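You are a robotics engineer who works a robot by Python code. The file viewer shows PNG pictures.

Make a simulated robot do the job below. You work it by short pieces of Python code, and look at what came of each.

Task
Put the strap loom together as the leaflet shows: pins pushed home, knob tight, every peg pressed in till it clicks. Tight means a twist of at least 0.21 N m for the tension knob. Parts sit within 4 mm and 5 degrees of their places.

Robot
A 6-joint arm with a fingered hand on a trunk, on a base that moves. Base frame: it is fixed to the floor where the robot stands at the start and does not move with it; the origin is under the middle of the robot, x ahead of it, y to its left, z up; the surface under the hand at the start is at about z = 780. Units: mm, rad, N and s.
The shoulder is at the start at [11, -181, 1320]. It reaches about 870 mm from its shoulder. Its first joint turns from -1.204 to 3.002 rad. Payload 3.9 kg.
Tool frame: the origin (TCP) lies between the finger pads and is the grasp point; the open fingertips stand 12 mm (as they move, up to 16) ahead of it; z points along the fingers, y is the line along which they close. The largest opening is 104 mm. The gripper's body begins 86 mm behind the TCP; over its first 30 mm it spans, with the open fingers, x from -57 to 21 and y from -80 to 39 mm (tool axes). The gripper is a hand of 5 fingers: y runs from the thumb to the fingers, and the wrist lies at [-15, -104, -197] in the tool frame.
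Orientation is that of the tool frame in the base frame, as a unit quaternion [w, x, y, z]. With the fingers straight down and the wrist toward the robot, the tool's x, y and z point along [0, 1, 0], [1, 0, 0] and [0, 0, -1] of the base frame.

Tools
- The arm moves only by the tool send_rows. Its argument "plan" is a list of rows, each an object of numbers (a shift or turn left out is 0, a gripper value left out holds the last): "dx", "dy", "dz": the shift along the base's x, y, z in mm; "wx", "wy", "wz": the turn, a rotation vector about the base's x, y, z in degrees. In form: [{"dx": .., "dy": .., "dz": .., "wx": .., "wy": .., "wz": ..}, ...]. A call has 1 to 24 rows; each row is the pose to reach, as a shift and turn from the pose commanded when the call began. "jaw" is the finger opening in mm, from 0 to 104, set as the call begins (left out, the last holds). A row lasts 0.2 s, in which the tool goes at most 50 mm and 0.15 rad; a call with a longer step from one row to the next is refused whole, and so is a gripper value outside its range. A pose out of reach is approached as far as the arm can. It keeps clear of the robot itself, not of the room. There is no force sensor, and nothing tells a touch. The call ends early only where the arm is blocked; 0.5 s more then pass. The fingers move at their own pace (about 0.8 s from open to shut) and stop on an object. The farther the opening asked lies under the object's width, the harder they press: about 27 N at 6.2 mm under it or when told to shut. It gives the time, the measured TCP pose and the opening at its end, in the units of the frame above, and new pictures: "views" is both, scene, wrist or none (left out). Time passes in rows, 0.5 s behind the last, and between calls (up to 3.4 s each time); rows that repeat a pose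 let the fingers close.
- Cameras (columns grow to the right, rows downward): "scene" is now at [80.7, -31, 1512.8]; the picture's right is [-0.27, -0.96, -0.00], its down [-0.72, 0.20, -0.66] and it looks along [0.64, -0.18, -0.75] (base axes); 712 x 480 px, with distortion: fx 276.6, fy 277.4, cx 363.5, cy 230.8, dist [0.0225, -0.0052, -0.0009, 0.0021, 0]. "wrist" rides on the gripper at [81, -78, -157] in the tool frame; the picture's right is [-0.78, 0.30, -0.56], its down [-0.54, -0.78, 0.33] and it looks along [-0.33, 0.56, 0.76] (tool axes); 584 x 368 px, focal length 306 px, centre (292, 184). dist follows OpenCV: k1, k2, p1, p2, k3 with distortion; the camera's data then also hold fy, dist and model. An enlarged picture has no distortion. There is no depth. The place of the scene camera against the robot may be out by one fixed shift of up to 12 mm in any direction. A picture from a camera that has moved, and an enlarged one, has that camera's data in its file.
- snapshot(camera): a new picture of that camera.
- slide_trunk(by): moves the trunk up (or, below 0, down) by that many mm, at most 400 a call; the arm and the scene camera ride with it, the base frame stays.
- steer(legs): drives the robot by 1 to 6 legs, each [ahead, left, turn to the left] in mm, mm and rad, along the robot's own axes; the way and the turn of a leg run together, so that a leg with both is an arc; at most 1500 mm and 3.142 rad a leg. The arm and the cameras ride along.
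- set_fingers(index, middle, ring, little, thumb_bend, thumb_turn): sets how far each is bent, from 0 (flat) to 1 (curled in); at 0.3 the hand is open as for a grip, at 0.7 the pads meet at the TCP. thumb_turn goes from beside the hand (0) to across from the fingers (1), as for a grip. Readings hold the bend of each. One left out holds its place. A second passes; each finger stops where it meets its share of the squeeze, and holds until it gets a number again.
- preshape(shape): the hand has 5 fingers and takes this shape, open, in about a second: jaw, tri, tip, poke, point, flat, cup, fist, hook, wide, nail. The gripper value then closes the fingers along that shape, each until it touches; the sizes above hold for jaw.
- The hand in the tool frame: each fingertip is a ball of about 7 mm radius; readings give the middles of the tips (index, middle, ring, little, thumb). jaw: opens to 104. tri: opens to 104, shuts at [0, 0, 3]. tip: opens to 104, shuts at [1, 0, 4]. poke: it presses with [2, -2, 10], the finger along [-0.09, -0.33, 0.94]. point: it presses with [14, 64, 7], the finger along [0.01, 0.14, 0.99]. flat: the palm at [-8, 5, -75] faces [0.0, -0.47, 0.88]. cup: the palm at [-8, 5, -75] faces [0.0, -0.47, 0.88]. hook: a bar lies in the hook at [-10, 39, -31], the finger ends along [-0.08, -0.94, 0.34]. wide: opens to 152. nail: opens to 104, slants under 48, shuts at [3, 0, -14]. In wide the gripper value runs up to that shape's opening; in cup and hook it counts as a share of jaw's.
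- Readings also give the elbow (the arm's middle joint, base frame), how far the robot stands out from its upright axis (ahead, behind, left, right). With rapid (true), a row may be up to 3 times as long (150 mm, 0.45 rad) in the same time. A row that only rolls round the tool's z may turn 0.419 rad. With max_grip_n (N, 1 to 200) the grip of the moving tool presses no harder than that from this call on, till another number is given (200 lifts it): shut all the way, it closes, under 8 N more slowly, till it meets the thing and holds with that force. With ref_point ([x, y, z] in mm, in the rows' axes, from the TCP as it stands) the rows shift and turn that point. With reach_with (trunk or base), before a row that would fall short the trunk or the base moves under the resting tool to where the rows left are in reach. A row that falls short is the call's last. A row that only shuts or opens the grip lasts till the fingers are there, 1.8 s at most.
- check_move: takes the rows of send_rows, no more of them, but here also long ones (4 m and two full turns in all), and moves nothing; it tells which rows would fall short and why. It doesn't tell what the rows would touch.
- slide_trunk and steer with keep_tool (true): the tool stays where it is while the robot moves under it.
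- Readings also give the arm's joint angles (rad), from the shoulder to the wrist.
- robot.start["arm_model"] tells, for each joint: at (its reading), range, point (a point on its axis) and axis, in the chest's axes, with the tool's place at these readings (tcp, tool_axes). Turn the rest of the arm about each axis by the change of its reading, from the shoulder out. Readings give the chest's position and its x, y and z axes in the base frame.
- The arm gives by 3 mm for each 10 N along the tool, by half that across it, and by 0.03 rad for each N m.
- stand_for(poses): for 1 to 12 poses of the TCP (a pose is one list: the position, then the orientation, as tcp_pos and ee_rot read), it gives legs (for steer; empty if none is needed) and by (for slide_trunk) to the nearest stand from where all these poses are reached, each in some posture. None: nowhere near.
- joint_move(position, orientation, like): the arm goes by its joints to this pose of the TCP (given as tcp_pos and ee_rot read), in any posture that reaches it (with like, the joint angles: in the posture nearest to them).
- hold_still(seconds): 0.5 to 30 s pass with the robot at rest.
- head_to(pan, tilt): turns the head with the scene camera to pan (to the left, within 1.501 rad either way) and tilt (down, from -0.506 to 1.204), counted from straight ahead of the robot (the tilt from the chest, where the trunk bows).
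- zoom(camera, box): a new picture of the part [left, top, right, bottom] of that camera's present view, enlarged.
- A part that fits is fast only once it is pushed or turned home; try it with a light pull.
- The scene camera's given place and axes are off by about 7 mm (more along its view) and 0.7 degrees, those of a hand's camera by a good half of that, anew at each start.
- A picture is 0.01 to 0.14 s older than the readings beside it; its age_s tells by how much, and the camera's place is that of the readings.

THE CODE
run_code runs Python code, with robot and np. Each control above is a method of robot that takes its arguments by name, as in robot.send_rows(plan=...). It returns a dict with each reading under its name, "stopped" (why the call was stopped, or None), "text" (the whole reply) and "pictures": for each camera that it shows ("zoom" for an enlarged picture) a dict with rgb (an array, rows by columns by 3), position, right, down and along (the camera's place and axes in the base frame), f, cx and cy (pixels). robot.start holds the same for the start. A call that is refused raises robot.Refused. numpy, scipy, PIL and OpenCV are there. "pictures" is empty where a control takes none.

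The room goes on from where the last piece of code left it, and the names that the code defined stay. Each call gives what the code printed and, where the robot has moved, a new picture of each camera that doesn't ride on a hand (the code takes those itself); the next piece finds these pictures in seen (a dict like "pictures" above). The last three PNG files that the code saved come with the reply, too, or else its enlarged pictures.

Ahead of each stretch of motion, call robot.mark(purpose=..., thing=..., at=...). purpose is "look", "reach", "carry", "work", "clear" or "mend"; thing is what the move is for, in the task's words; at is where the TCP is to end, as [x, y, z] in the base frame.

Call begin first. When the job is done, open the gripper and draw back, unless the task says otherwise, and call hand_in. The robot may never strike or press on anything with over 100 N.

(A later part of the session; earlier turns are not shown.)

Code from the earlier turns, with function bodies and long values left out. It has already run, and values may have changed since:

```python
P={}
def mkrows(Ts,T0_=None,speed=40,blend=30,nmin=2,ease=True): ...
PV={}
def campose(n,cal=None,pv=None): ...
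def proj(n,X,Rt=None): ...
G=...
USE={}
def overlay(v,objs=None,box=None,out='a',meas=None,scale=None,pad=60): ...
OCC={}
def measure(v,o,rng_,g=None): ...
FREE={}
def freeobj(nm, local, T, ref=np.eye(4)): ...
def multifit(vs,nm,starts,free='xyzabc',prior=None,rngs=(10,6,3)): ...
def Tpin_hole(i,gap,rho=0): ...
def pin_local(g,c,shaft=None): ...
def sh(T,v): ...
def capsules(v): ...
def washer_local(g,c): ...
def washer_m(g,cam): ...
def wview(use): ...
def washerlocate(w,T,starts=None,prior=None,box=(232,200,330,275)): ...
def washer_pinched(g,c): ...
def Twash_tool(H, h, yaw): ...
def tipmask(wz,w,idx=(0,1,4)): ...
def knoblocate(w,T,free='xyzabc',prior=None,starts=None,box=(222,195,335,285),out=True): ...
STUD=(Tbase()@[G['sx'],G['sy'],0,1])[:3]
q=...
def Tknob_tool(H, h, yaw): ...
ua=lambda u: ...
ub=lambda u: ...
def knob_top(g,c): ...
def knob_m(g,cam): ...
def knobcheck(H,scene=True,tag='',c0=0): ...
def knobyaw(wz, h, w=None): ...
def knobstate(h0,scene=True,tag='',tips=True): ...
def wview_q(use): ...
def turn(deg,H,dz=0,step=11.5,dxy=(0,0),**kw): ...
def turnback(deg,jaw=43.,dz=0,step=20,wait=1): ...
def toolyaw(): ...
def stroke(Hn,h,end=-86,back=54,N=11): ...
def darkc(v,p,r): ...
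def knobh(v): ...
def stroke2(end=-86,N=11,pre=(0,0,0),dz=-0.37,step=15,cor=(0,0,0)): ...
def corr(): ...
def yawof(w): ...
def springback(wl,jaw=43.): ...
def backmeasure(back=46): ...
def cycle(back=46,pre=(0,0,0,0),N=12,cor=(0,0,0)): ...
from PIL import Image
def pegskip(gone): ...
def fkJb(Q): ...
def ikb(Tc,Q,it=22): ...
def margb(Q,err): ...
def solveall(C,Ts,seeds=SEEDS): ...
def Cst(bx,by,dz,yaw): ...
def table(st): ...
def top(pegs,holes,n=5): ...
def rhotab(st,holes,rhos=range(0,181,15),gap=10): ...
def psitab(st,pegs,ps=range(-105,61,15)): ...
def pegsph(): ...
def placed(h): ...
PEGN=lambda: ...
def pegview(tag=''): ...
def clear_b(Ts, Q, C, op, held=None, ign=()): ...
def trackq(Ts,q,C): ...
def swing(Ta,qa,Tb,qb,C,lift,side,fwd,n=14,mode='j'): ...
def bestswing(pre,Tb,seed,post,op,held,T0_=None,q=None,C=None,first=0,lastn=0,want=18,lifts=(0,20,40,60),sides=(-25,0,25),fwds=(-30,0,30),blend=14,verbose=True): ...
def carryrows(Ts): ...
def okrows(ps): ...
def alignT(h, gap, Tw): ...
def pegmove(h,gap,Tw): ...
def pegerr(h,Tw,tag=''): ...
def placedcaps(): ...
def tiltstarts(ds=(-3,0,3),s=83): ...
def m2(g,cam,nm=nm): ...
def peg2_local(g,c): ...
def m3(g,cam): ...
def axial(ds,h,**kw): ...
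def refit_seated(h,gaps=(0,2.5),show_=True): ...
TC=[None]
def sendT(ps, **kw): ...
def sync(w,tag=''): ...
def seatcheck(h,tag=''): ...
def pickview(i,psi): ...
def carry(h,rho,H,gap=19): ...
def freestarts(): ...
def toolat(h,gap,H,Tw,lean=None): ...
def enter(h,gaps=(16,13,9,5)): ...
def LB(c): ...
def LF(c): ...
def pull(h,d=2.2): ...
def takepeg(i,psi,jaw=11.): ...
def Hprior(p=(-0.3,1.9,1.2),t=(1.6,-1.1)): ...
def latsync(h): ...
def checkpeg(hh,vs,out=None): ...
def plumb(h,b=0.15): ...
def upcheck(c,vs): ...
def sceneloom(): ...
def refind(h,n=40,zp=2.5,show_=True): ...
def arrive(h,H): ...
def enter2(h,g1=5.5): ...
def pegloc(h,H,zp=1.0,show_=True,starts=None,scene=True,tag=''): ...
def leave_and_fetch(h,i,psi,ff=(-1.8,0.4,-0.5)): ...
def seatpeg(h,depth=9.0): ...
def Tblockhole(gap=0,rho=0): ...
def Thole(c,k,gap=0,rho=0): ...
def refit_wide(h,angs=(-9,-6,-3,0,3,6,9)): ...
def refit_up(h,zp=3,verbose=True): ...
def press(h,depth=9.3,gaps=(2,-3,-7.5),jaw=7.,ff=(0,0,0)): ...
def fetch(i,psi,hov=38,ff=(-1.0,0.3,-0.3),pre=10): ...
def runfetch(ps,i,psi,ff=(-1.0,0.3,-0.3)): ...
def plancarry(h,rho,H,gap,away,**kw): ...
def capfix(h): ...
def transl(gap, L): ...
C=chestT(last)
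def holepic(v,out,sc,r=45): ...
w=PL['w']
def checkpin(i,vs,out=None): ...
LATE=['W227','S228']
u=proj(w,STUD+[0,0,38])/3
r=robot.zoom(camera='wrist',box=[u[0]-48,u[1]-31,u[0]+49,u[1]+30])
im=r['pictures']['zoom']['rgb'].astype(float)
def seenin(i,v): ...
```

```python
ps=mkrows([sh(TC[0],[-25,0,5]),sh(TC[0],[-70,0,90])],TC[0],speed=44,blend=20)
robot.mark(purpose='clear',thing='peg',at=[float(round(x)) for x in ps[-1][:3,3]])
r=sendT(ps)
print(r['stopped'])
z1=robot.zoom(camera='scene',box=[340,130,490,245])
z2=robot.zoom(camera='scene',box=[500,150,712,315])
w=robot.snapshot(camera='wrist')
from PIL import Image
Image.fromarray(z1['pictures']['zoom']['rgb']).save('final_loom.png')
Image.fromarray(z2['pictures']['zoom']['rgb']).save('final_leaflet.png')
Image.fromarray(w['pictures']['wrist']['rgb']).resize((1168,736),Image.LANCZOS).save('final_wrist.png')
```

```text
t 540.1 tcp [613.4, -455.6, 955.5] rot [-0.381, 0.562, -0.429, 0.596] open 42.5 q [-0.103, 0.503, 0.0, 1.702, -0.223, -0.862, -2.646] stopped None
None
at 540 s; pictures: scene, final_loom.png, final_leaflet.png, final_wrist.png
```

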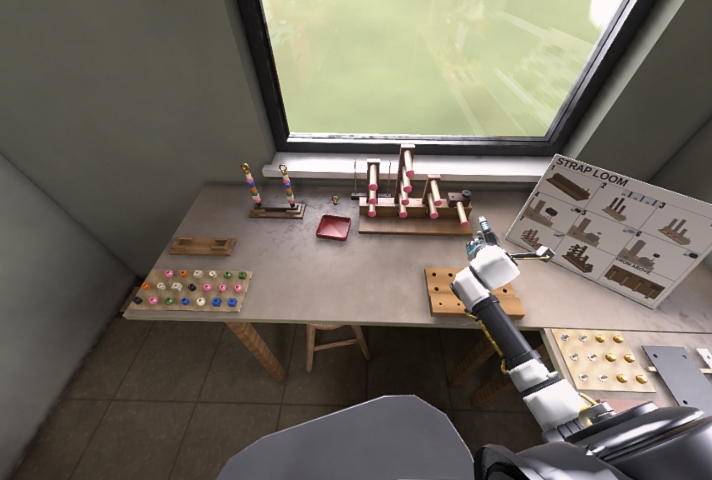

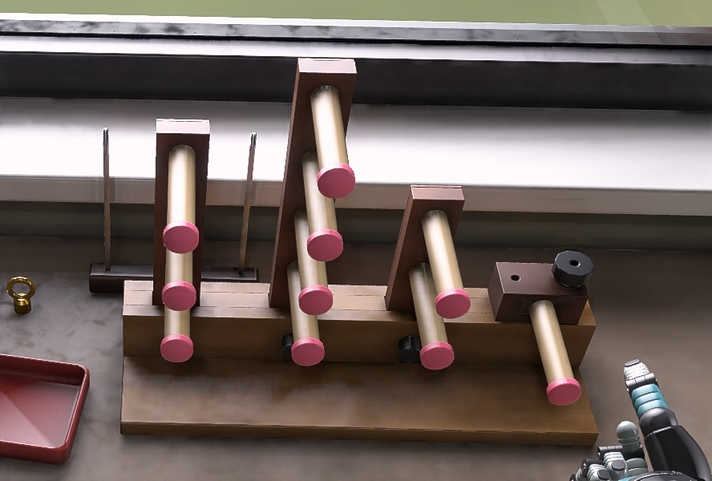

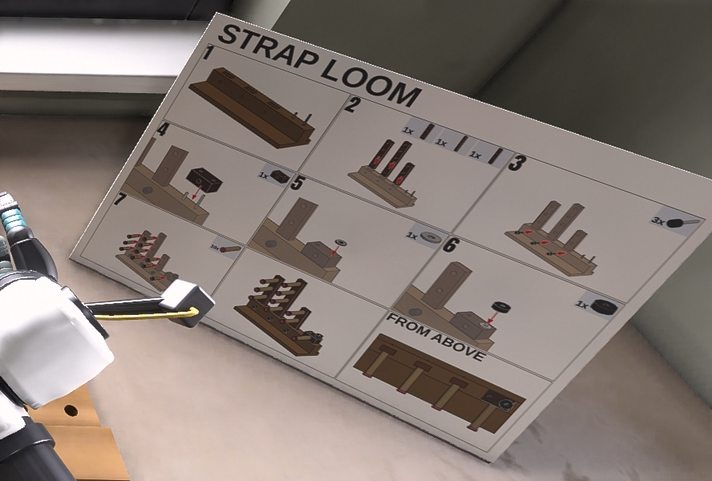

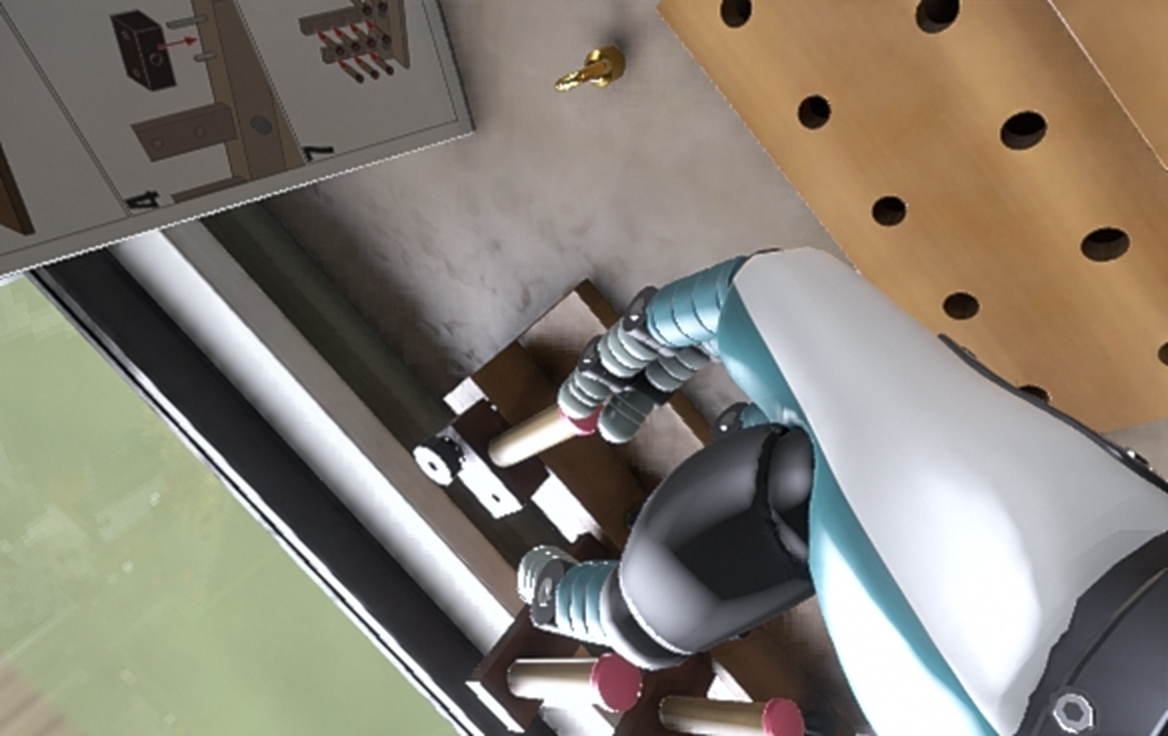

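Request:
hand_in()

```text
Handed in.
```

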